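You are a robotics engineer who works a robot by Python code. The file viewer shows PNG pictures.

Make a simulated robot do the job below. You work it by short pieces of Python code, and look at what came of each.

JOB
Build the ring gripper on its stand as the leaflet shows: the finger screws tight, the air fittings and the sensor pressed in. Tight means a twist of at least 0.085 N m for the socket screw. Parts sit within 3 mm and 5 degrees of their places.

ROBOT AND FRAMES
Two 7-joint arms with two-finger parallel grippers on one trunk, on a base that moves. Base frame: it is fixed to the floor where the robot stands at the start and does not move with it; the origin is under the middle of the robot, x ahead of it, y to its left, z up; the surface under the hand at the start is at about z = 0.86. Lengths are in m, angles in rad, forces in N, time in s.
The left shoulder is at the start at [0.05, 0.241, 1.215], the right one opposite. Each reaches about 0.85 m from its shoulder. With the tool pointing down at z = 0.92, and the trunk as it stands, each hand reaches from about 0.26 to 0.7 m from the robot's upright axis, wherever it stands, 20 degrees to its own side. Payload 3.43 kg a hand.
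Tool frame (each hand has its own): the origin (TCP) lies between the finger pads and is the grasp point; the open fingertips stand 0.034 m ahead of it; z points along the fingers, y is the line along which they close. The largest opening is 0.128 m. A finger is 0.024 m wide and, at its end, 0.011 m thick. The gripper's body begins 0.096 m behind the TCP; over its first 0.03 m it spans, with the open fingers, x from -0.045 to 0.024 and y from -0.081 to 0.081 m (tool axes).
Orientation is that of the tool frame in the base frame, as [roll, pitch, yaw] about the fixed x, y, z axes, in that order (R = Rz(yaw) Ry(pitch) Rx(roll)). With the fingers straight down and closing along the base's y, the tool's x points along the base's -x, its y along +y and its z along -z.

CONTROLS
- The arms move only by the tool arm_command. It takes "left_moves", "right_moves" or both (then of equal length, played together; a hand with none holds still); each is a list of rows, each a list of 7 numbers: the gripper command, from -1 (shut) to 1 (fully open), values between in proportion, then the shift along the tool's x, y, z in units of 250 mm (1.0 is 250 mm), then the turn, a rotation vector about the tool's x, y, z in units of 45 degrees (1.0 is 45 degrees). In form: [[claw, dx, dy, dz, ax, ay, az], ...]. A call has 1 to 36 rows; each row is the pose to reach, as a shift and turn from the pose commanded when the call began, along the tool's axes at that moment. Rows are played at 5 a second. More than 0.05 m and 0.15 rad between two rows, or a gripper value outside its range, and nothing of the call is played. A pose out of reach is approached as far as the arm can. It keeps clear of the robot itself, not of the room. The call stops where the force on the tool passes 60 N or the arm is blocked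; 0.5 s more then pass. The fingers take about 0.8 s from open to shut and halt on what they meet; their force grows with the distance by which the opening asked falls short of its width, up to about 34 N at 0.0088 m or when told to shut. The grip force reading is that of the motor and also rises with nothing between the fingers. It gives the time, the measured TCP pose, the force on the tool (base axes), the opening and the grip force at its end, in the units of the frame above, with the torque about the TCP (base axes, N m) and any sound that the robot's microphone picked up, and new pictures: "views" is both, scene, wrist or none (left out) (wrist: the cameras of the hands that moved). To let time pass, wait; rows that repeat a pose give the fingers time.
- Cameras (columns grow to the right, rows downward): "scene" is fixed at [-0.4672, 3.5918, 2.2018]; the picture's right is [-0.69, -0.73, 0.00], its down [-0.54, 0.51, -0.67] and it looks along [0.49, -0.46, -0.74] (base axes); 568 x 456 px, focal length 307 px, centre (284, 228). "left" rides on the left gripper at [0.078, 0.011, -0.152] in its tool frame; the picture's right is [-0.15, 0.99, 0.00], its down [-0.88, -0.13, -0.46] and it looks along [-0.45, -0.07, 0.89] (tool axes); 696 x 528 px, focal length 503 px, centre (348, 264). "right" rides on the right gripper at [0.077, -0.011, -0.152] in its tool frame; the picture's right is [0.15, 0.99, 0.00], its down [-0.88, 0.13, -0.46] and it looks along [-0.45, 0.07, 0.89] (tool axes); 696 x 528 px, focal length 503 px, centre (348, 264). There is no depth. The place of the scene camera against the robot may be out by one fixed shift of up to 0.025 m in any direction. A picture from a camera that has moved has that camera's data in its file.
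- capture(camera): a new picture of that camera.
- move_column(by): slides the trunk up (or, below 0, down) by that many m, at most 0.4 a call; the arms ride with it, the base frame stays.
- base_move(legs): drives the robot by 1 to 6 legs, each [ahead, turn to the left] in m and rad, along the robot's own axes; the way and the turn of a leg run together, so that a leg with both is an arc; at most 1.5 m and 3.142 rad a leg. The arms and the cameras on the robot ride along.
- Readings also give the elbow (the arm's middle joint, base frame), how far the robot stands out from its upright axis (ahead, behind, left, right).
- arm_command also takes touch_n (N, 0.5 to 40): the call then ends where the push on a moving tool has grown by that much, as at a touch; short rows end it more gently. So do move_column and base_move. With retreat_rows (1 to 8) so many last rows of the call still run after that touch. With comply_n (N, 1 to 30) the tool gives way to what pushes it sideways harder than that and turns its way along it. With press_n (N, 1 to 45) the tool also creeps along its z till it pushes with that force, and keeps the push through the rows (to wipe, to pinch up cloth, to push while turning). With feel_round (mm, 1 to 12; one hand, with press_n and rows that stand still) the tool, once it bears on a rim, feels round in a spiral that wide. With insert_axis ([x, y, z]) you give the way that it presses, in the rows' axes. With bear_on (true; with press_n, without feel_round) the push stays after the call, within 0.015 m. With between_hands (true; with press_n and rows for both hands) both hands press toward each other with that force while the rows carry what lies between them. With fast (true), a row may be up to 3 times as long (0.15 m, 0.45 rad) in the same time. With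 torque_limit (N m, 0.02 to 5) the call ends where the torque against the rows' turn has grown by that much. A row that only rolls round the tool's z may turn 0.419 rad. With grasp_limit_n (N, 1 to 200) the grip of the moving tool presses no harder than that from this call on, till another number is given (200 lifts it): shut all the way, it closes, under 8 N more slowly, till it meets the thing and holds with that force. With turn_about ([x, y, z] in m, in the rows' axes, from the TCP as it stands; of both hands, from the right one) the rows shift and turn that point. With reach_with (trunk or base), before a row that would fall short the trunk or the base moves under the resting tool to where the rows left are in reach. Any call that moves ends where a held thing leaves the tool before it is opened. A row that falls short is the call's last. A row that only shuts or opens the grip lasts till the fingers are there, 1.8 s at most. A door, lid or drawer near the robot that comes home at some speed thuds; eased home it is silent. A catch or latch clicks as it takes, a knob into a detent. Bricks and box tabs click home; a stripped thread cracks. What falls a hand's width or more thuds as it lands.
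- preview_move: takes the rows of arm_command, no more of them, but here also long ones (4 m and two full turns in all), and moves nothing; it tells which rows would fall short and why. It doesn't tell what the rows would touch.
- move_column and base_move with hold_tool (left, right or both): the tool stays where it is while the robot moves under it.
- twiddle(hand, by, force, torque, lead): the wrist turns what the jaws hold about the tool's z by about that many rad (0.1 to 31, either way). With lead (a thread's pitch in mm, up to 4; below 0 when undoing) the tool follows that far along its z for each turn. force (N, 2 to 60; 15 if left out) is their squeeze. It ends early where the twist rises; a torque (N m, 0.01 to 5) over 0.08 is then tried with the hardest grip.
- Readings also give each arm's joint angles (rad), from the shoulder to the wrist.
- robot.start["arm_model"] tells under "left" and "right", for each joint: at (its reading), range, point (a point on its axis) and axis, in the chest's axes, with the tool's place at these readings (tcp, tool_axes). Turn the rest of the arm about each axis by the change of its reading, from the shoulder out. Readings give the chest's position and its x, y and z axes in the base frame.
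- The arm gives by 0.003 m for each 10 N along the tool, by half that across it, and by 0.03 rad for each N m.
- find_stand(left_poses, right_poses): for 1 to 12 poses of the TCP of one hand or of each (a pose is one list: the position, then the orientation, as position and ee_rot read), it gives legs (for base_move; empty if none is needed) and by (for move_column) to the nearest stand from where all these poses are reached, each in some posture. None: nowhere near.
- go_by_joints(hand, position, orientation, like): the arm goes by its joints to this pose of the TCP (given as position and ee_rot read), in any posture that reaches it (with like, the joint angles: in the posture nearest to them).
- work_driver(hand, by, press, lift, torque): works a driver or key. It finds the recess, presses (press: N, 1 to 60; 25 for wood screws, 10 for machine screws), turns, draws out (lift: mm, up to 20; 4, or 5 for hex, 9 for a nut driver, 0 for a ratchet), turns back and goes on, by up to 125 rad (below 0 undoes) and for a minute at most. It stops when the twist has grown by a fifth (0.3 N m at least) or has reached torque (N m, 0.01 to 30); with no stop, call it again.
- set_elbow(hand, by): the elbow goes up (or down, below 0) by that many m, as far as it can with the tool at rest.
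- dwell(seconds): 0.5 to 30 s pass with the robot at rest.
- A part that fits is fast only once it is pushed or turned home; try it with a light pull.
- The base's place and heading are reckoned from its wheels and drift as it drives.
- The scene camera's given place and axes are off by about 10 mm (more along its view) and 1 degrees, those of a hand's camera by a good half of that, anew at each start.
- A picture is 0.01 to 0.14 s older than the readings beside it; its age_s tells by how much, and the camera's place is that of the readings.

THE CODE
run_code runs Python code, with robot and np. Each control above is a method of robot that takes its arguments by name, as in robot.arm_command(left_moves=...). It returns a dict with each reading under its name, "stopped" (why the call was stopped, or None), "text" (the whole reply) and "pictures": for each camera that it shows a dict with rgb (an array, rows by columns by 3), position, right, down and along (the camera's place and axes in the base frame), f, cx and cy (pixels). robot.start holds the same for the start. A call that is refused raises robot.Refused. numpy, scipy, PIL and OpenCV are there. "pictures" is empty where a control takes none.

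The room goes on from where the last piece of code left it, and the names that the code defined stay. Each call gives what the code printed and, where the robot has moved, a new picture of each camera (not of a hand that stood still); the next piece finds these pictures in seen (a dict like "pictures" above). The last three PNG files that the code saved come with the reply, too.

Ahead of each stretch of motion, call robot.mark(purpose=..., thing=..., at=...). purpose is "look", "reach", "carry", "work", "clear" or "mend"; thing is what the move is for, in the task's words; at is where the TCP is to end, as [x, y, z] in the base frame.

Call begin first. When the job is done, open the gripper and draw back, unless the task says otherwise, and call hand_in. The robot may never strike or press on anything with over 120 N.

Request:
begin()

```text
The code runs in /workdir/runs/start0.
time_s: 0.0
left_position: [0.3505, 0.126, 1.1759]
left_ee_rot: [-3.139, 0.001, 3.141]
left_ft_force: [0.0, 0.9, -0.1]
left_ft_torque: [0.01, 0.05, 0.01]
left_gripper_width: 0.1282
left_gripper_force: 0.0
left_joint angles: [2.079, 0.637, -1.487, 1.943, 2.1, -1.766, 1.377]
left_elbow: [0.2752, 0.413, 1.3438]
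right_position: [0.3474, -0.1355, 1.158]
right_ee_rot: [3.14, 0.0, 3.14]
right_ft_force: [0.1, -0.1, -0.1]
right_ft_torque: [0.01, 0.01, 0.02]
right_gripper_width: 0.1281
right_gripper_force: 0.0
right_joint angles: [1.758, 0.62, -1.157, 2.0, -1.19, 1.965, -1.651]
right_elbow: [0.308, -0.4084, 1.2728]
trunk travel left (down, up): [-0.386, 0.015]
robot x, y, heading: [-0.0012, 0.0036, 0.004]
stands out: [0.396, 0.28, 0.469, 0.474]
chest position: [0.0003, 0.001, 1.2157]
chest axes: [[1.0, 0.0, 0.0], [0.0, 1.0, 0.0], [0.0, 0.0, 1.0]]
at 0 s; pictures: scene, right, left
```

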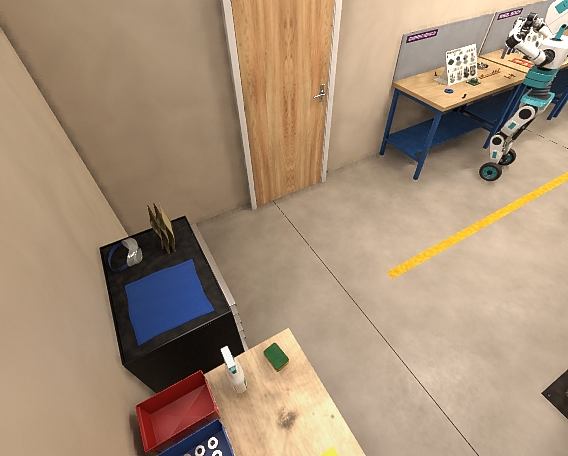

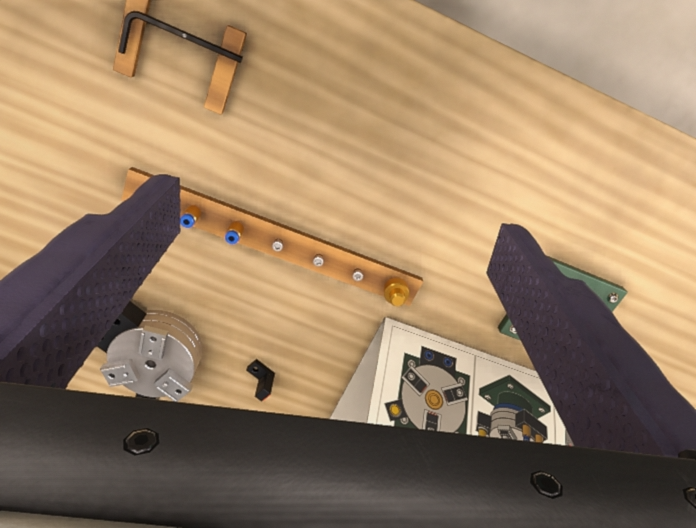

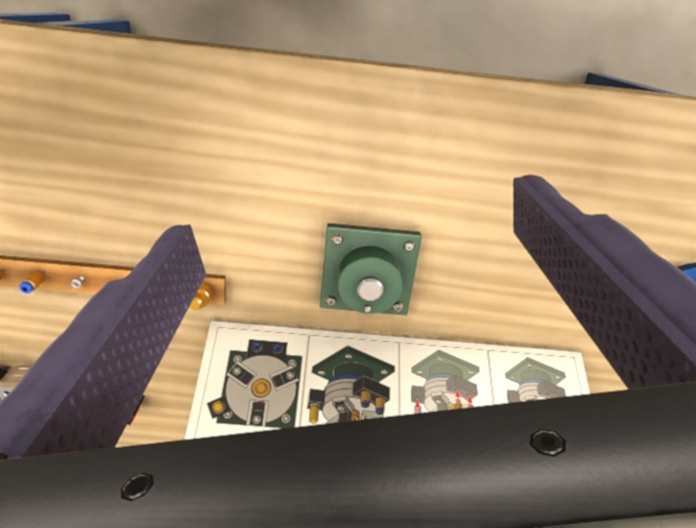

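```python
import numpy as np, json
from PIL import Image
s=robot.start
print(s.keys())
for k,p in s['pictures'].items():
    print(k,{a:b for a,b in p.items() if a!='rgb'})
print(s['arm_model'])
print([m for m in dir(robot) if not m.startswith('_')])
im=Image.fromarray(s['pictures']['scene']['rgb']).crop((380,0,568,190)).resize((1128,1140),Image.LANCZOS); im.save('a.png')
for k in ['left','right']:
    Image.fromarray(s['pictures'][k]['rgb']).rotate(180).resize((1392,1056),Image.LANCZOS).save(k+'.png')
```

```text
dict_keys(['stopped', 'text', 'time_s', 'left_position', 'left_ee_rot', 'left_ft_force', 'left_ft_torque', 'left_gripper_width', 'left_gripper_force', 'left_joint angles', 'left_elbow', 'right_position', 'right_ee_rot', 'right_ft_force', 'right_ft_torque', 'right_gripper_width', 'right_gripper_force', 'right_joint angles', 'right_elbow', 'trunk travel left (down, up)', 'robot x, y, heading', 'stands out', 'chest position', 'chest axes', 'pictures', 'arm_model'])
scene {'position': array([-0.4672,  3.5918,  2.2018]), 'right': array([-0.6881, -0.7256,  0.    ]), 'down': array([-0.5369,  0.5092, -0.6726]), 'along': array([ 0.4881, -0.4629, -0.74  ]), 'f': 307.2, 'cx': 284.0, 'cy': 228.0, 'age_s': 0.027}
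right {'position': array([ 0.2714, -0.1445,  1.3108]), 'right': array([-0.1445,  0.9895,  0.001 ]), 'down': array([0.8814, 0.1282, 0.4546]), 'along': array([ 0.4497,  0.0665, -0.8907]), 'f': 502.9, 'cx': 348.0, 'cy': 264.0, 'age_s': 0.022}
left {'position': array([0.2736, 0.1389, 1.3284]), 'right': array([1.48e-01, 9.89e-01, 2.00e-04]), 'down': array([ 0.8805, -0.1319,  0.4553]), 'along': array([ 0.4503, -0.0672, -0.8903]), 'f': 502.9, 'cx': 348.0, 'cy': 264.0, 'age_s': 0.039}
{'left': {'at': [2.07869, 0.6367, -1.48737, 1.94238, 2.10015, -1.76627, 1.37637], 'range': [[-1.15192, 2.96706], [-0.40143, 2.56563], [-2.56563, 2.56563], [0.03491, 2.51327], [-2.86234, 2.86234], [-2.00713, 2.00713], [-3.00197, 3.00197]], 'point': [[0.05, 0.1768, 0.0], [0.05, 0.2412, 0.0], [0.1153, 0.2964, 0.0364], [0.2773, 0.4094, 0.1284], [0.3121, 0.3223, 0.157], [0.3508, 0.126, 0.1966], [0.3508, 0.126, 0.1416]], 'axis': [[0.0, -1.0, 0.0], [-0.4863, 0.0, 0.8738], [-0.7026, -0.5946, -0.391], [0.5279, -0.067, -0.8467], [-0.1896, 0.9624, -0.1944], [-0.9811, -0.1933, 0.0], [0.0, 0.0001, 1.0]], 'slides': [False, False, False, False, False, False, False], 'tcp': [0.3508, 0.126, -0.0394], 'tool_axes': [[-1.0, 0.0, 0.0], [0.0, 1.0, -0.0001], [0.0, -0.0001, -1.0]]}, 'right': {'at': [1.75702, 0.61942, -1.15785, 1.99927, -1.19049, 1.96576, -1.65073], 'range': [[-1.15192, 2.96706], [-0.40143, 2.56563], [-2.56563, 2.56563], [0.03491, 2.51327], [-2.86234, 2.86234], [-2.00713, 2.00713], [-3.00197, 3.00197]], 'point': [[0.05, -0.1767, 0.0], [0.05, -0.2411, 0.0], [0.1244, -0.2951, 0.014], [0.307, -0.4062, 0.0566], [0.3325, -0.3223, 0.1004], [0.3478, -0.1347, 0.1791], [0.3478, -0.1346, 0.1241]], 'axis': [[0.0, -1.0, 0.0], [0.1851, 0.0, -0.9827], [0.8002, -0.5805, 0.1507], [-0.3985, -0.3268, 0.857], [0.0752, 0.9196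, 0.3856], [-0.9967, 0.0812, 0.0007], [-0.0006, 0.0009, -1.0]], 'slides': [False, False, False, False, False, False, False], 'tcp': [0.3477, -0.1345, -0.0569], 'tool_axes': [[-1.0, 0.0014, 0.0006], [0.0014, 1.0, 0.0009], [-0.0006, 0.0009, -1.0]]}}
['Refused', 'start']
at 0 s; pictures: a.png, left.png, right.png
```

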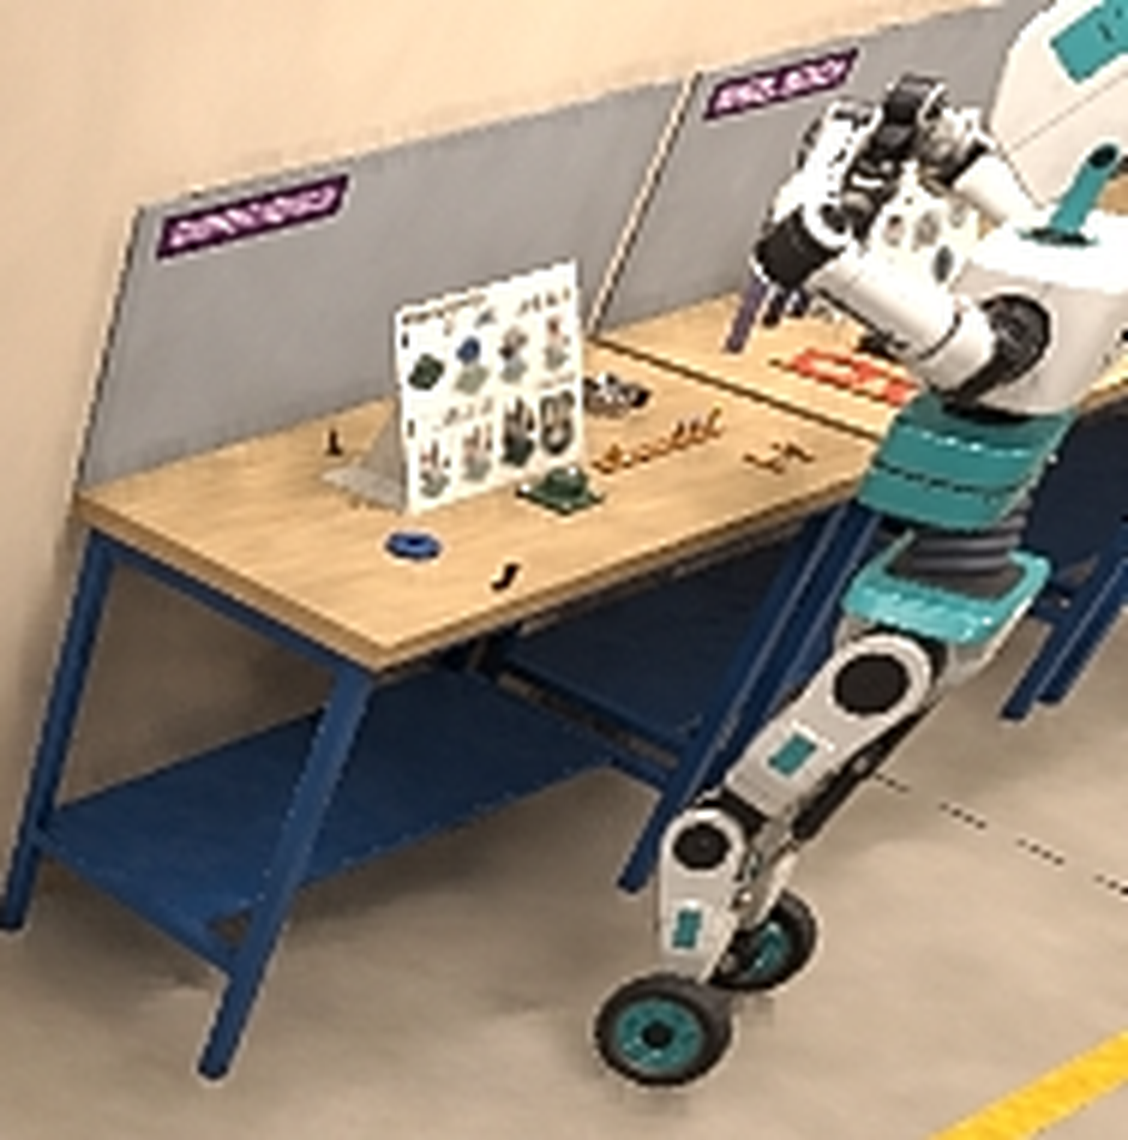

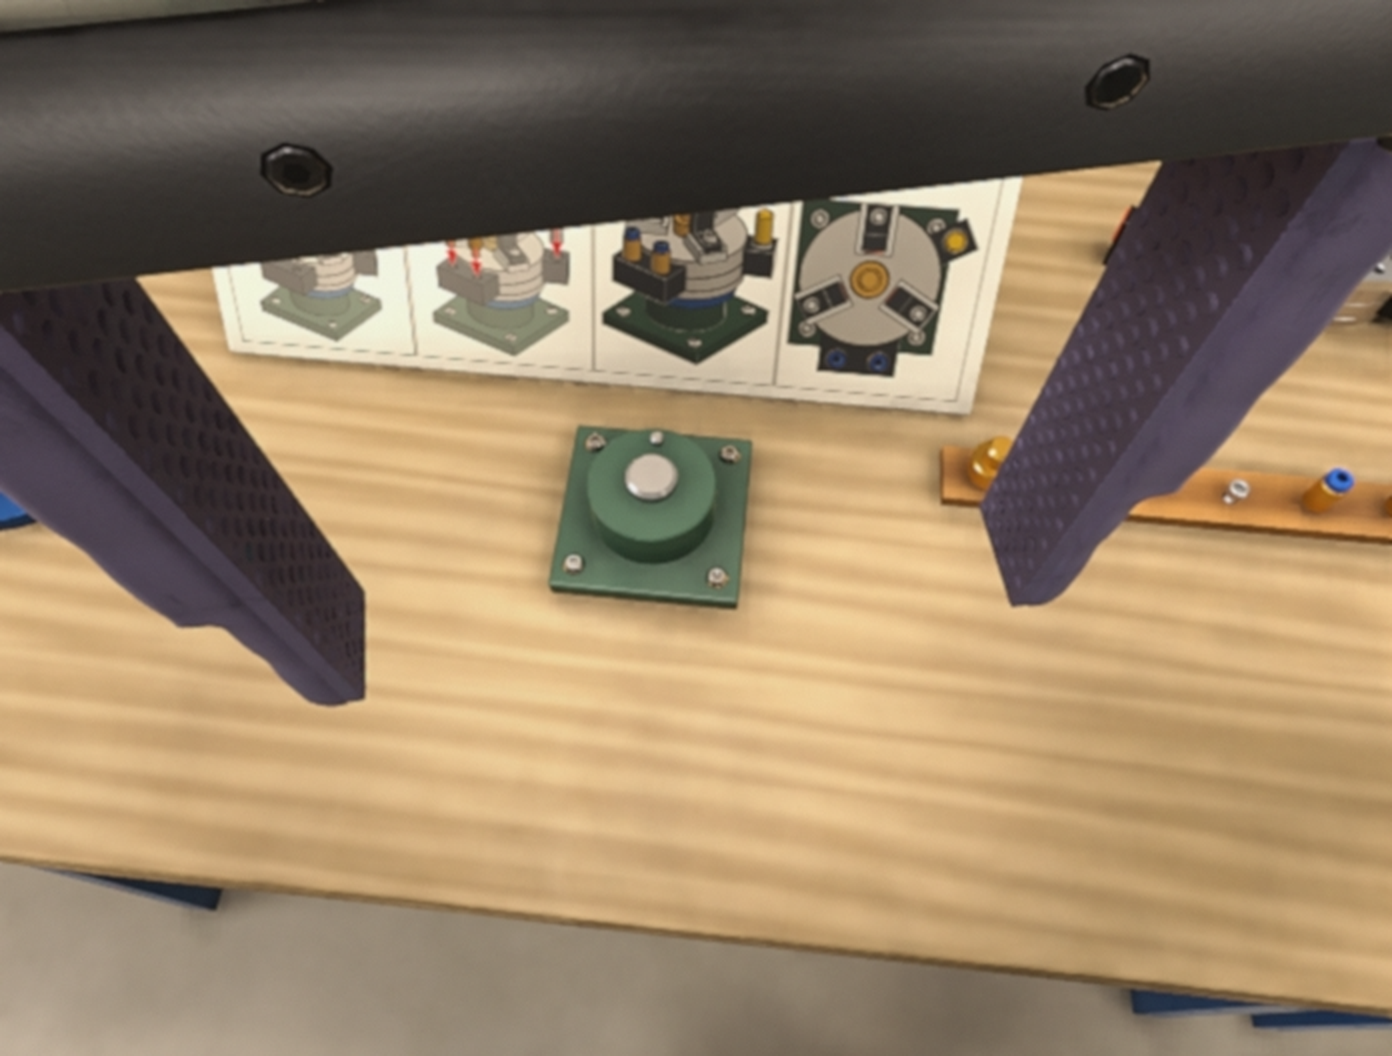

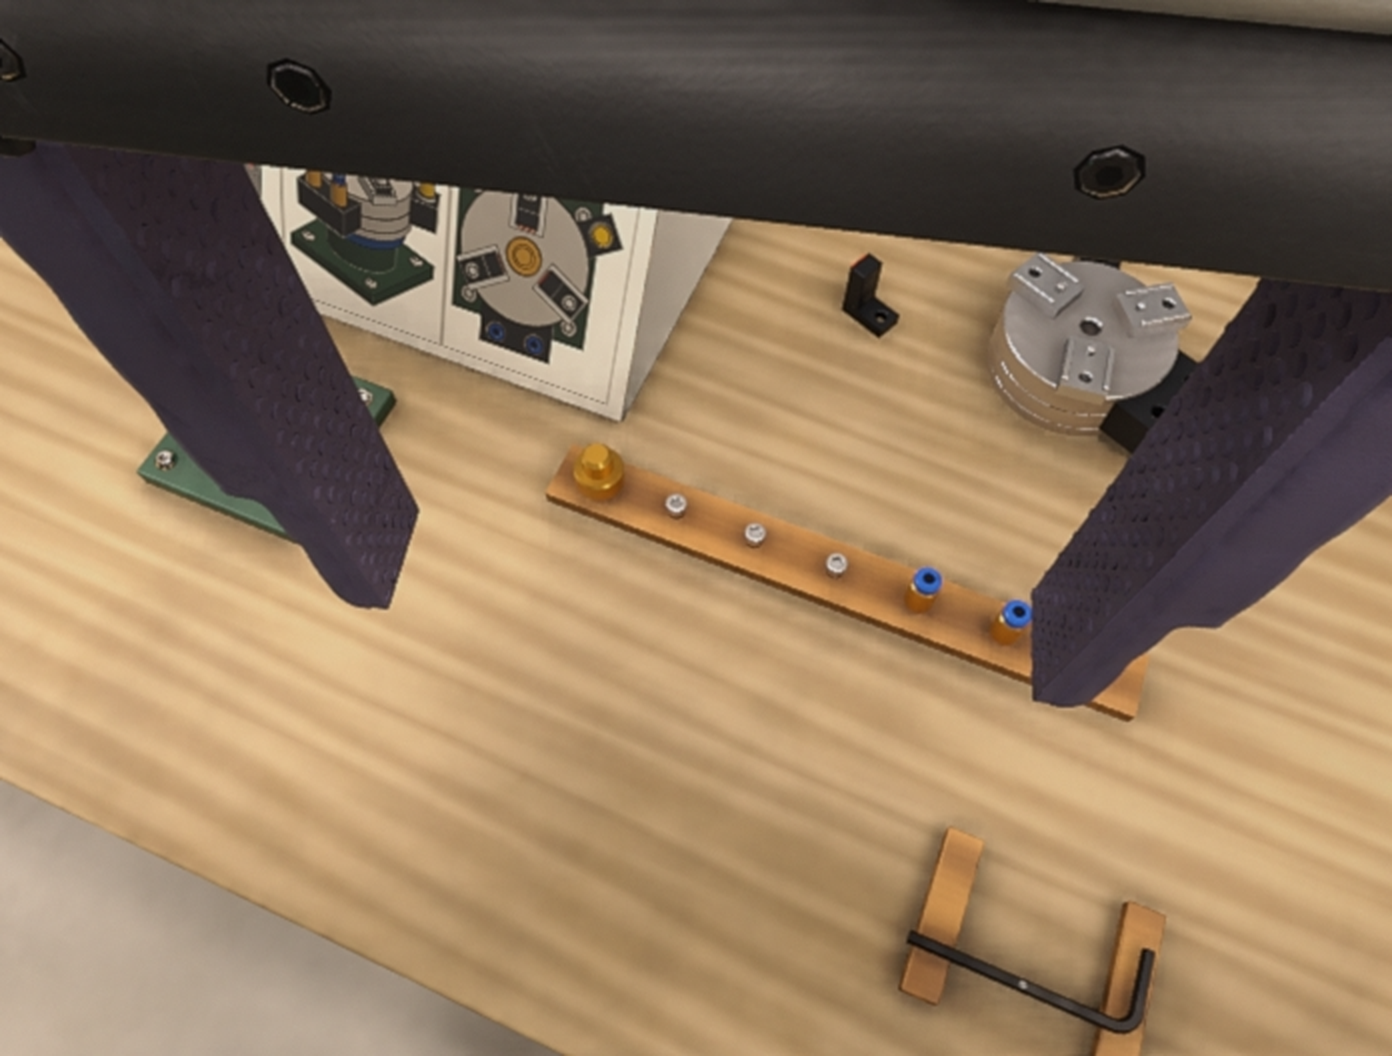

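```python
lib='''
import numpy as np, cv2
from PIL import Image, ImageDraw
from scipy.spatial.transform import Rotation as Rot, Slerp
np.set_printoptions(precision=4,suppress=True)
def ray(p,u,v):
    d=np.array(p['along'])+np.array(p['right'])*(u-p['cx'])/p['f']+np.array(p['down'])*(v-p['cy'])/p['f']
    return np.array(p['position']),d/np.linalg.norm(d)
def hit(p,u,v,z):
    o,d=ray(p,u,v); return o+d*(z-o[2])/d[2]
def proj(p,X):
    d=np.array(X)-np.array(p['position']); a=d@np.array(p['along'])
    return np.stack([p['cx']+p['f']*(d@np.array(p['right']))/a,p['cy']+p['f']*(d@np.array(p['down']))/a],-1)
def tri(obs):
    A=np.zeros((3,3));b=np.zeros(3);rs=[]
    for p,u,v in obs:
        o,d=ray(p,u,v);M=np.eye(3)-np.outer(d,d);A+=M;b+=M@o;rs.append((M,o))
    X=np.linalg.solve(A,b)
    return X,[round(float(np.linalg.norm(M@(X-o))),4) for M,o in rs]
def crop(p,box,name,sc=4,grid=20,pts=None):
    im=Image.fromarray(p['rgb']).crop(box); im=im.resize((im.width*sc,im.height*sc),Image.BICUBIC)
    d=ImageDraw.Draw(im)
    if grid:
        for x in range(-(-box[0]//grid)*grid,box[2],grid):
            X=(x-box[0])*sc; d.line([(X,0),(X,8)],fill='red'); d.text((X+2,8),str(x),fill='red')
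        for y in range(-(-box[1]//grid)*grid,box[3],grid):
            Y=(y-box[1])*sc; d.line([(0,Y),(8,Y)],fill='red'); d.text((10,Y-4),str(y),fill='red')
    if pts is not None:
        for u,v in np.array(pts).reshape(-1,2):
            X=(u-box[0])*sc;Y=(v-box[1])*sc; d.ellipse([X-1,Y-1,X+1,Y+1],fill='magenta')
    im.save(name)
def ortho(p,c,z,half,name=None,res=800,grid=0.01,pts=None,gamma=1.0):
    # top view, up = +x, right = -y
    g=(np.arange(res)+0.5)/res*2*half-half
    Y,X=np.meshgrid(c[1]-g,c[0]-g)
    uv=proj(p,np.stack([X,Y,np.full_like(X,z)],-1))-0.5
    im=cv2.remap(p['rgb'],uv[...,0].astype('f4'),uv[...,1].astype('f4'),cv2.INTER_CUBIC)
    if gamma!=1: im=(255*(im/255.)**gamma).astype('u1')
    im=Image.fromarray(im); d=ImageDraw.Draw(im)
    if grid:
        for x in np.arange(np.ceil((c[0]-half)/grid)*grid,c[0]+half,grid):
            V=(c[0]+half-x)/2/half*res; d.line([(0,V),(10,V)],fill='red'); d.text((12,V-5),'%.3f'%x,fill='red')
        for y in np.arange(np.ceil((c[1]-half)/grid)*grid,c[1]+half,grid):
            U=(c[1]+half-y)/2/half*res; d.line([(U,0),(U,10)],fill='red'); d.text((U-14,12),'%.3f'%y,fill='red')
    if pts is not None:
        for q in pts:
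            U=(c[1]+half-q[1])/2/half*res;V=(c[0]+half-q[0])/2/half*res; d.ellipse([U-1.5,V-1.5,U+1.5,V+1.5],fill='magenta')
    if name: im.save(name)
    return im
def o2w(c,half,U,V,res=800):
    return np.array([c[0]+half-V/res*2*half,c[1]+half-U/res*2*half])
'''
open('lib.py','w').write(lib); exec(lib)
P0=robot.start['pictures']; L=P0['left'];R=P0['right'];S=P0['scene']
print('bench edge',hit(L,0,22,.86),hit(L,696,97,.86),hit(R,415,0,.86),hit(R,696,140,.86))
print('leaflet',hit(L,211,321,.86),hit(L,582,353,.86),hit(R,385,319,.86), tri([(L,211,321),(R,385,319)]))
print('stand',tri([(L,327,224),(R,553,255)]),tri([(L,409.5,246.5),(R,613.5,298)]),hit(L,370,289,.91))
print('fitting',tri([(L,27,287),(R,232,238)]))
print('screw',tri([(L,77,283),(R,278,246)]))
print('body',hit(R,150,365,.9),'finger',hit(R,257,370,.865),'key',hit(R,185,36,.88),hit(R,241,59,.88),hit(R,130,13,.88))
def sc(u,v): return (380+u/6,v/6)
for n,(u,v) in dict(stand=(560,492),blue=(413,546),f1=(503,585),f2=(335,452),body=(615,400),key=(778,458),lfL=(410,512),lfR=(587,462),corner=(375,652),c2=(78,493)).items():
    print(n,hit(S,*sc(u,v),.865))
ims=[]
a=ortho(L,(0.5,0.05),0.865,0.45,res=1000,grid=0.05);b=ortho(R,(0.5,0.05),0.865,0.45,res=1000,grid=0.05)
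Image.blend(a,b,0.5).save('a.png')
ortho(S,(0.6,0.15),0.865,0.6,'b.png',res=1000,grid=0.1)
```

```text
bench edge [ 0.2416 -0.1516  0.86  ] [0.3907 0.4362 0.86  ] [ 0.2585 -0.0922  0.86  ] [0.331  0.1792 0.86  ]
leaflet [ 0.5583 -0.0574  0.86  ] [0.6641 0.3527 0.86  ] [ 0.5585 -0.0623  0.86  ] (array([ 0.5634, -0.0609,  0.852 ]), [0.0002, 0.0002])
stand (array([0.4605, 0.0896, 0.8615]), [0.0015, 0.0015]) (array([0.4992, 0.1691, 0.8601]), [0.0006, 0.0006]) [0.515  0.1242 0.91  ]
fitting (array([ 0.4773, -0.2237,  0.8807]), [0.0002, 0.0002])
screw (array([ 0.4871, -0.1818,  0.8654]), [0.0005, 0.0005])
body [ 0.6225 -0.2972  0.9   ] finger [ 0.6424 -0.1925  0.865 ] key [ 0.3095 -0.2671  0.88  ] [ 0.3199 -0.2231  0.88  ] [ 0.2993 -0.3088  0.88  ]
stand [ 0.5479 -0.0722  0.865 ]
blue [0.6213 0.313  0.865 ]
f1 [0.4549 0.3431 0.865 ]
f2 [0.8995 0.0514 0.865 ]
body [ 0.6576 -0.5529  0.865 ]
key [ 0.3445 -0.4957  0.865 ]
lfL [0.6874 0.1922 0.865 ]
lfR [ 0.5706 -0.232   0.865 ]
corner [0.4868 0.7014 0.865 ]
c2 [1.1178 0.5348 0.865 ]
at 0 s; pictures: a.png, b.png
```

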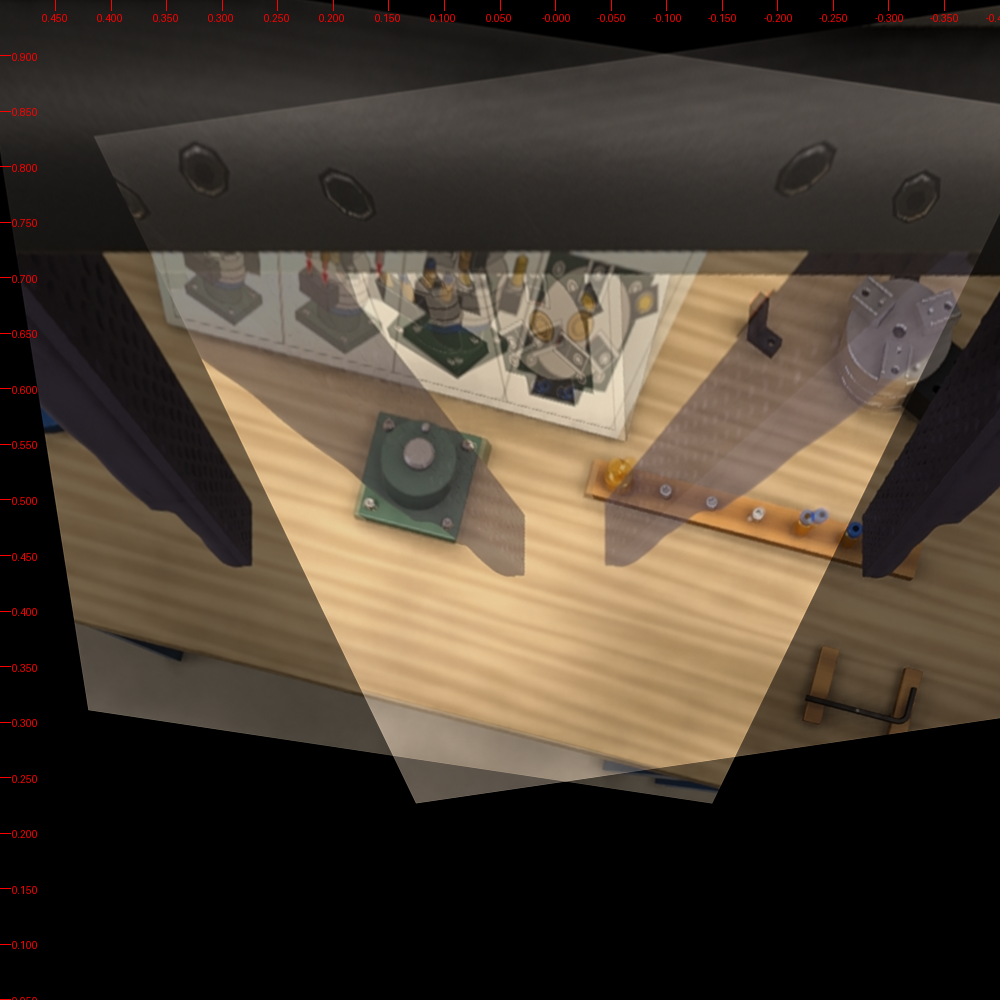

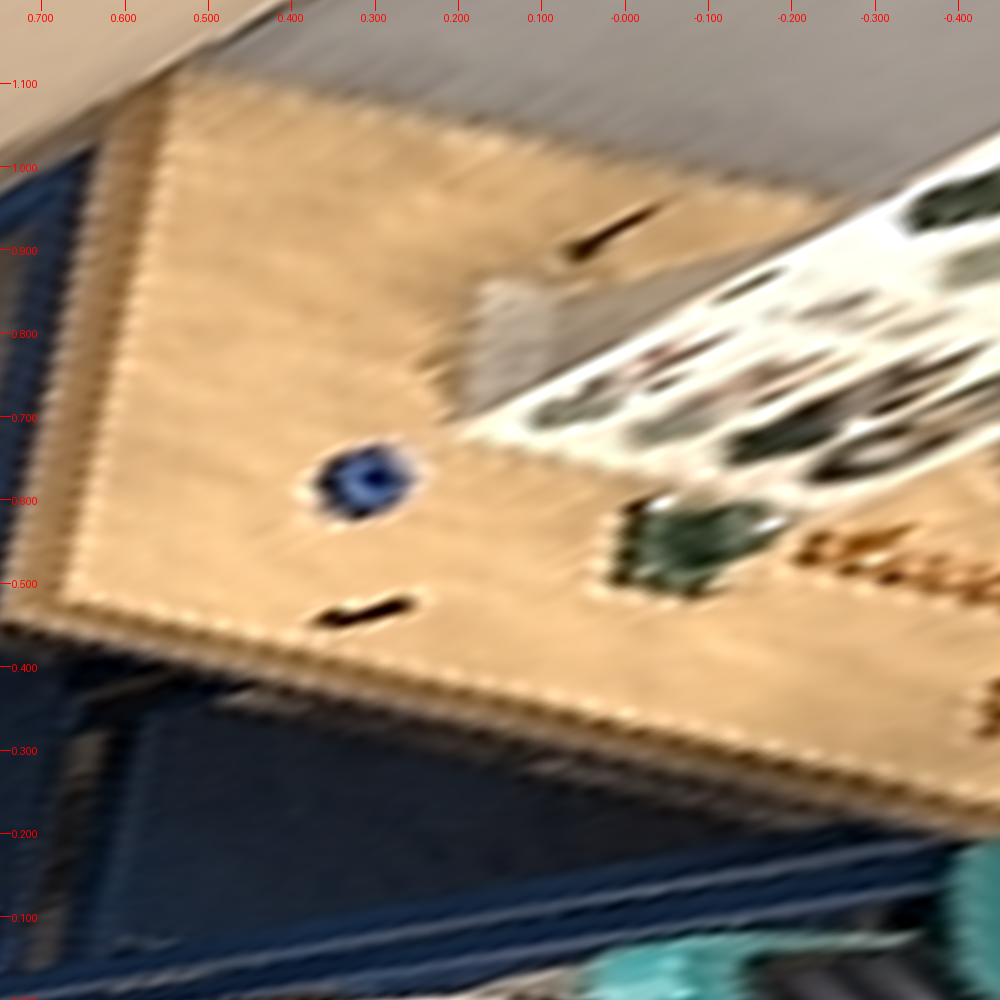

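```python
lib2='''
import pickle
R0=np.diag([-1.,1.,-1.])
def Rd(yaw=0,tilt=0,side=0):
    return Rot.from_euler('z',yaw,degrees=True).as_matrix()@Rot.from_euler('y',-tilt,degrees=True).as_matrix()@Rot.from_euler('x',side,degrees=True).as_matrix()@R0
def G(w): return float(np.clip(w/0.064-1,-1,1))
def meas(h,r=None):
    r=r or ST['last']; return np.array(r[h+'_position']),Rot.from_euler('xyz',r[h+'_ee_rot']).as_matrix()
def yawof(Rm): return float(np.degrees(np.arctan2(-Rm[0,1],Rm[1,1])))
def path(h,wps,v=0.04,w=0.12,n=None,blend=1.2):
    p0,Rc=ST['cmd'][h]; P=[p0];Q=[Rc];W=[ST['grip'][h]];T=[0.]
    for wp in wps:
        p=P[-1] if wp[0] is None else np.array(wp[0],float); q=Q[-1] if wp[1] is None else wp[1]
        g=W[-1] if len(wp)<3 or wp[2] is None else wp[2]; vv=wp[3] if len(wp)>3 else v
        T.append(T[-1]+max(np.linalg.norm(p-P[-1])/vv,Rot.from_matrix(Q[-1].T@q).magnitude()/w,0.5))
        P.append(p);Q.append(q);W.append(g)
    T=np.array(T);P=np.array(P);sl=Slerp(T,Rot.from_matrix(np.array(Q)))
    b=min(blend,T[-1]/2); tot=T[-1]+2*b
    N=n or max(1,int(np.ceil(tot)))
    out=[]
    for i in range(1,N+1):
        t=np.clip(i/N*tot-b+np.linspace(-b,b,15),0,T[-1])
        p=np.array([np.interp(t,T,P[:,k]).mean() for k in range(3)])
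        out.append((p,sl(t).mean().as_matrix(),float(np.interp(t,T,W).mean())))
    return out
def torows(h,pts):
    p0,Rc=ST['cmd'][h]
    return [[G(g)]+[float(x) for x in Rc.T@(p-p0)/0.25]+[float(x) for x in Rot.from_matrix(Rc.T@q).as_rotvec()/(np.pi/4)] for p,q,g in pts]
def report(h,r):
    p,Rm=meas(h,r)
    print(h,'t',r['time_s'],'pos',p,'yaw %.1f'%yawof(Rm),'z',Rm[:,2].round(3),'F',r[h+'_ft_force'],'T',r[h+'_ft_torque'],'w',r[h+'_gripper_width'],'gf',r[h+'_gripper_force'],'stop',r['stopped'])
    print('   q',r[h+'_joint angles'],'cmd-meas',((ST['cmd'][h][0]-p)*1000).round(1),'chest',r['chest position'])
    ex=[l for l in r['text'].split('\\n') if not l.startswith(('left_','right_','time_s','trunk travel','robot x','stands out','chest '))]
    if ex: print('   ',ex)
def resync(h,r=None,rot=True):
    p,Rm=meas(h,r); ST['cmd'][h]=(p,Rm if rot else ST['cmd'][h][1])
def go(h,wps,v=0.04,w=0.12,n=None,blend=1.2,hold=0,**kw):
    pts=path(h,wps,v,w,n,blend); pts+=[pts[-1]]*hold
    for i in range(0,len(pts),36):
        ch=pts[i:i+36]
        r=robot.arm_command(**{h+'_moves':torows(h,ch)},**kw); ST['last']=r; LOG.append(r)
        ST['cmd'][h]=(ch[-1][0],ch[-1][1]); ST['grip'][h]=ch[-1][2]
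        if r['stopped'] or np.linalg.norm(meas(h)[0]-ch[-1][0])>0.004:
            report(h,r); resync(h); print('   RESYNC'); return r
    report(h,r); return r
def go2(wl,wr,v=0.04,w=0.12,blend=1.2,**kw):
    n=max(len(path('left',wl,v,w,None,blend)),len(path('right',wr,v,w,None,blend)))
    a=path('left',wl,v,w,n,blend);b=path('right',wr,v,w,n,blend)
    for i in range(0,n,36):
        r=robot.arm_command(left_moves=torows('left',a[i:i+36]),right_moves=torows('right',b[i:i+36]),**kw); ST['last']=r; LOG.append(r); bad=False
        for h,ch in (('left',a[i:i+36]),('right',b[i:i+36])):
            ST['cmd'][h]=(ch[-1][0],ch[-1][1]); ST['grip'][h]=ch[-1][2]; report(h,r)
            if r['stopped'] or np.linalg.norm(meas(h)[0]-ch[-1][0])>0.004: resync(h); print('   RESYNC',h); bad=True
        if bad: break
    return r
def prev(h,wps,**kw):
    pts=path(h,wps,**kw)
    if len(pts)>36: pts=path(h,wps,n=36,**kw)
    r=robot.preview_move(**{h+'_moves':torows(h,pts)}); print(len(pts),r['text']); return r
def snap(h,name):
    r=robot.capture(camera=h); p=dict(r['pictures'][h]); p['hand']=h
    if h!='scene':
        p['meas']=meas(h); p['cmd']=ST['cmd'][h]; p['w']=ST['last'][h+'_gripper_width']; p['q']=ST['last'][h+'_joint angles']
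    PIC[name]=p; pickle.dump(p,open('pic_%s.pkl'%name,'wb')); return p
def eul(Rm): return [float(x) for x in Rot.from_matrix(Rm).as_euler('xyz')]
def mark(pu,th,at): robot.mark(purpose=pu,thing=th,at=[round(float(x),4) for x in at])
'''
open('lib2.py','w').write(lib2); exec(lib2)
ST={'last':robot.start,'cmd':{},'grip':{'left':0.128,'right':0.128}}; LOG=[]; PIC={}
ST['cmd']['left']=(np.array([0.3507,0.126,1.1758]),R0.copy()); ST['cmd']['right']=(np.array([0.3476,-0.135,1.158]),R0.copy())
for h in ['left','right']:
    p=snap(h,h[0]+'0'); t,Rm=meas(h)
    print(Rm.T@(p['position']-t),Rm.T@p['right'],Rm.T@p['down'],Rm.T@p['along'],p['position'])
print(robot.capture(camera='left')['text'])
print(robot.start['left_position'],robot.start['left_ee_rot'])
Rl=Rd(-10,39); cam=np.array([0.295,0.19,1.25]); tcp=cam-Rl@np.array([0.078,0.011,-0.152]); print(tcp)
r=prev('left',[(tcp,Rl)]); print(r.keys())
```

```text
[ 0.0768  0.0125 -0.1526] [-0.1474  0.9891 -0.0026] [-0.881  -0.1326 -0.4541] [-0.4494 -0.0646  0.8909] [0.2736 0.1389 1.3284]
[ 0.076  -0.0089 -0.1528] [0.1461 0.9893 0.0006] [-0.8812  0.1303 -0.4544] [-0.4496  0.0658  0.8908] [ 0.2714 -0.1445  1.3108]
taken
[0.3505, 0.126, 1.1759] [-3.139, 0.001, 3.141]
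[0.447 0.152 1.181]
9 every row is in reach
dict_keys(['stopped', 'text', 'every row is in reach', 'pictures'])
at 0 s; pictures: scene
```

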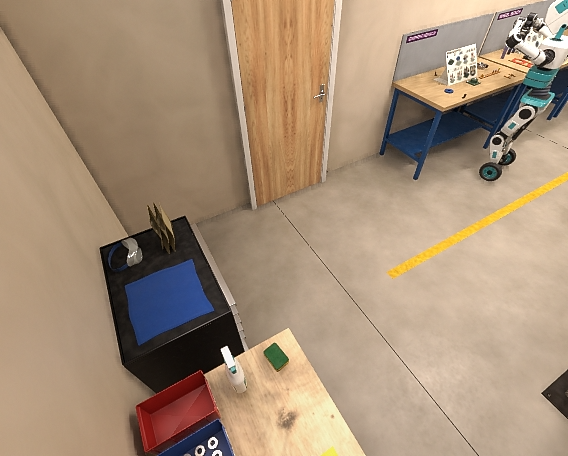

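```python
mark('look','leaflet',tcp)
r=go('left',[(tcp,Rl)])
p=snap('left','l1')
def avg(h,n=4):
    return np.mean([robot.capture(camera=h)['pictures'][h]['rgb'].astype(float) for _ in range(n)],0).round().astype('u1')
Image.fromarray(avg('left')).rotate(180).resize((1392,1056),Image.LANCZOS).save('a.png')
t,Rm=meas('left');print(Rm.T@(p['position']-t),Rm.T@p['right'],Rm.T@p['down'],Rm.T@p['along'],p['position'])
print(r['text'])
```

```text
left t 2.3 pos [0.4475 0.1516 1.1809] yaw -10.2 z [ 0.619 -0.114 -0.777] F [0.0, -0.2, -0.5] T [-0.01, 0.03, -0.02] w 0.1282 gf 0.0 stop None
   q [2.051, 0.883, -1.508, 2.251, 1.445, -1.47, 1.223] cmd-meas [-0.5  0.4  0.1] chest [0.0002, 0.0012, 1.2153]
    ["left joints allow a turn about the tool's z of: [4.189, -1.745]"]
[ 0.0785  0.013  -0.153 ] [-0.1431  0.9898 -0.0005] [-0.882  -0.1278 -0.4535] [-0.4489 -0.0644  0.8913] [0.2951 0.1926 1.2503]
time_s: 2.3
left_position: [0.4475, 0.1516, 1.1809]
left_ee_rot: [-3.138, 0.681, 2.965]
left_ft_force: [0.0, -0.2, -0.5]
left_ft_torque: [-0.01, 0.03, -0.02]
left_gripper_width: 0.1282
left_gripper_force: 0.0
left_joint angles: [2.051, 0.883, -1.508, 2.251, 1.445, -1.47, 1.223]
left_elbow: [0.237, 0.4683, 1.3116]
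right_position: [0.3473, -0.1352, 1.1582]
right_ee_rot: [-3.141, 0.0, 3.14]
right_ft_force: [-0.3, 0.8, 0.7]
right_ft_torque: [-0.01, -0.03, -0.02]
right_gripper_width: 0.1281
right_gripper_force: 0.1
right_joint angles: [1.758, 0.62, -1.157, 1.998, -1.19, 1.967, -1.651]
right_elbow: [0.3043, -0.4063, 1.272]
left joints allow a turn about the tool's z of: [4.189, -1.745]
trunk travel left (down, up): [-0.386, 0.015]
robot x, y, heading: [-0.0012, 0.0036, 0.004]
stands out: [0.49, 0.28, 0.529, 0.473]
chest position: [0.0002, 0.0012, 1.2153]
chest axes: [[1.0, 0.0, 0.0002], [0.0, 1.0, -0.0002], [-0.0002, 0.0002, 1.0]]
at 2 s; pictures: scene, left, a.png
```

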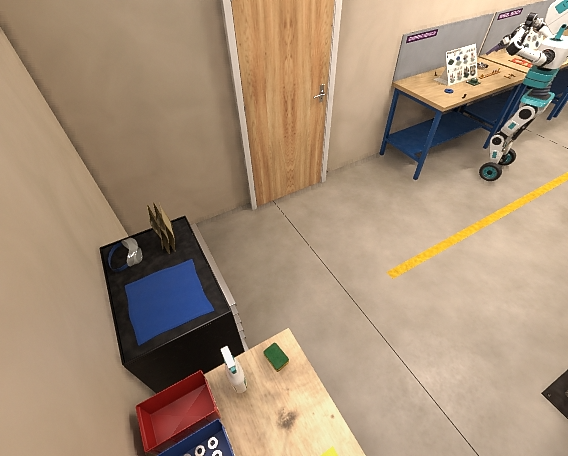

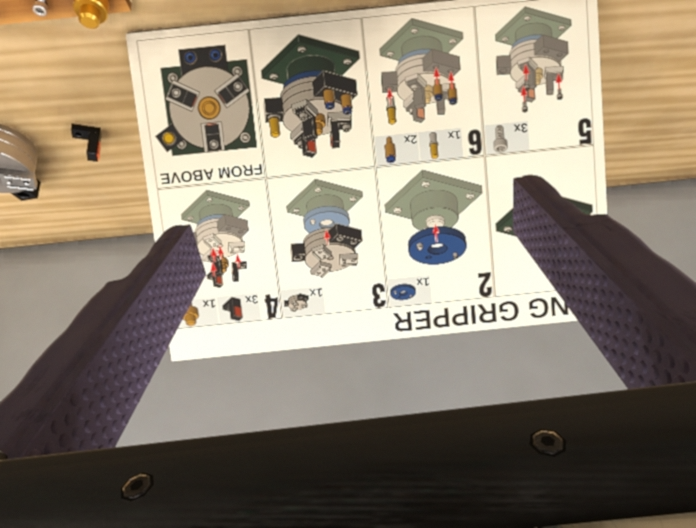

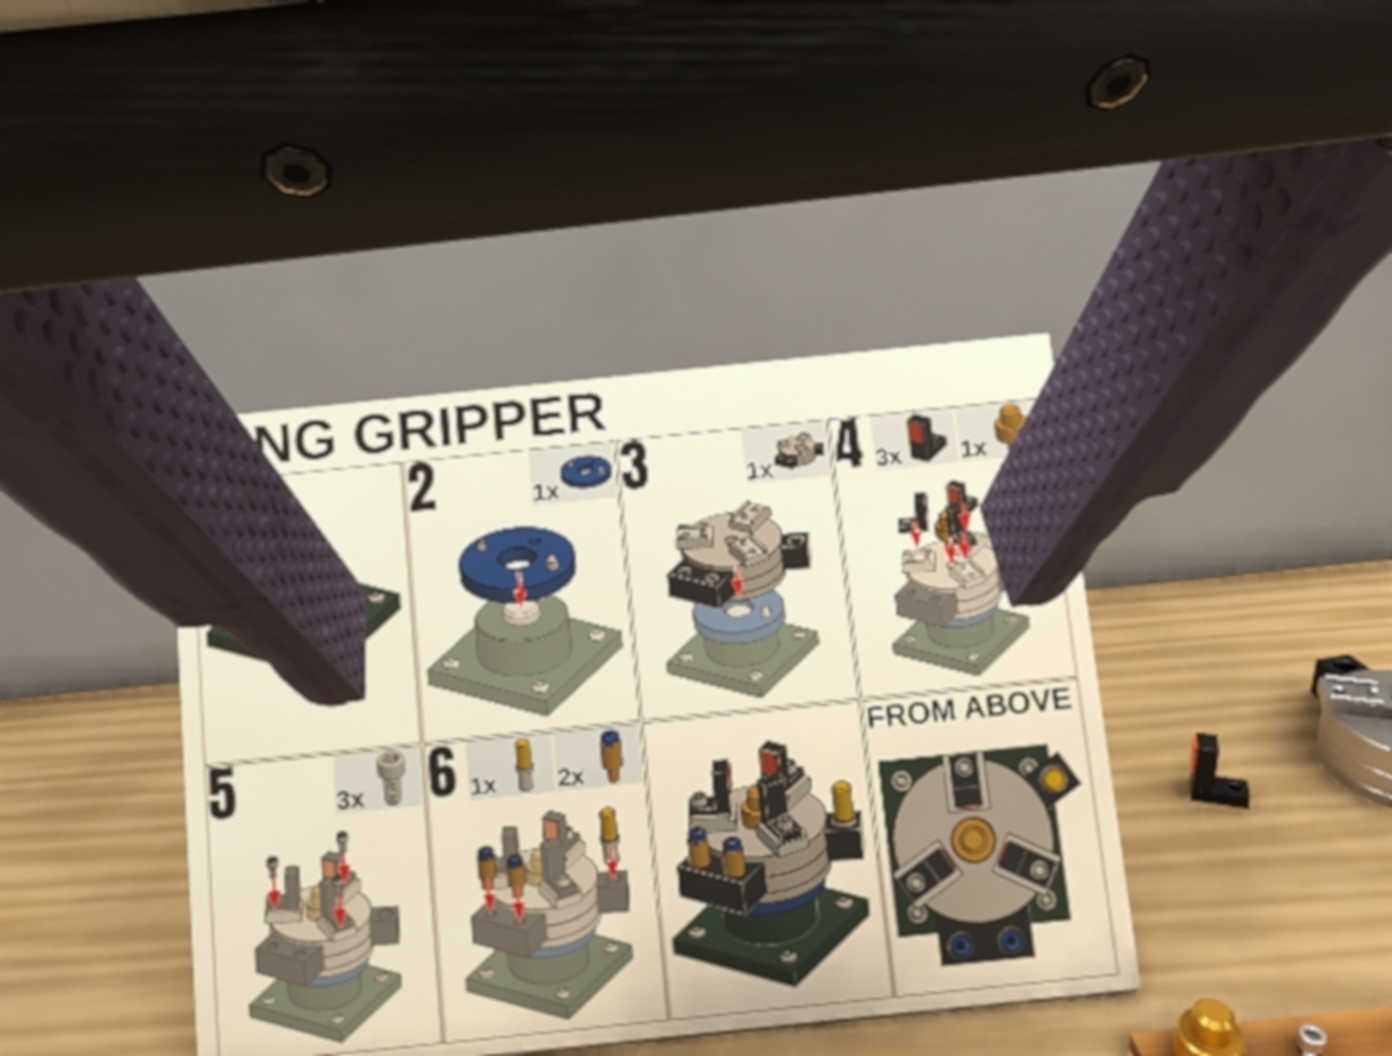

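```python
PIC['l1']['rgb']=avg('left',8)
im=Image.fromarray(PIC['l1']['rgb']).rotate(180)
im.crop((200,190,545,370)).resize((345*5,180*5),Image.LANCZOS).save('a.png')
im.crop((95,350,340,528)).resize((245*6,178*6),Image.LANCZOS).save('b.png')
im.crop((320,340,570,510)).resize((250*6,170*6),Image.LANCZOS).save('c.png')
L1=PIC['l1']
print(tri([(L,211,321),(R,385,319),(L1,127,33)]))
```

```text
(array([ 0.5626, -0.0609,  0.8543]), [0.0012, 0.0006, 0.0014])
at 2 s; pictures: a.png, b.png, c.png
```

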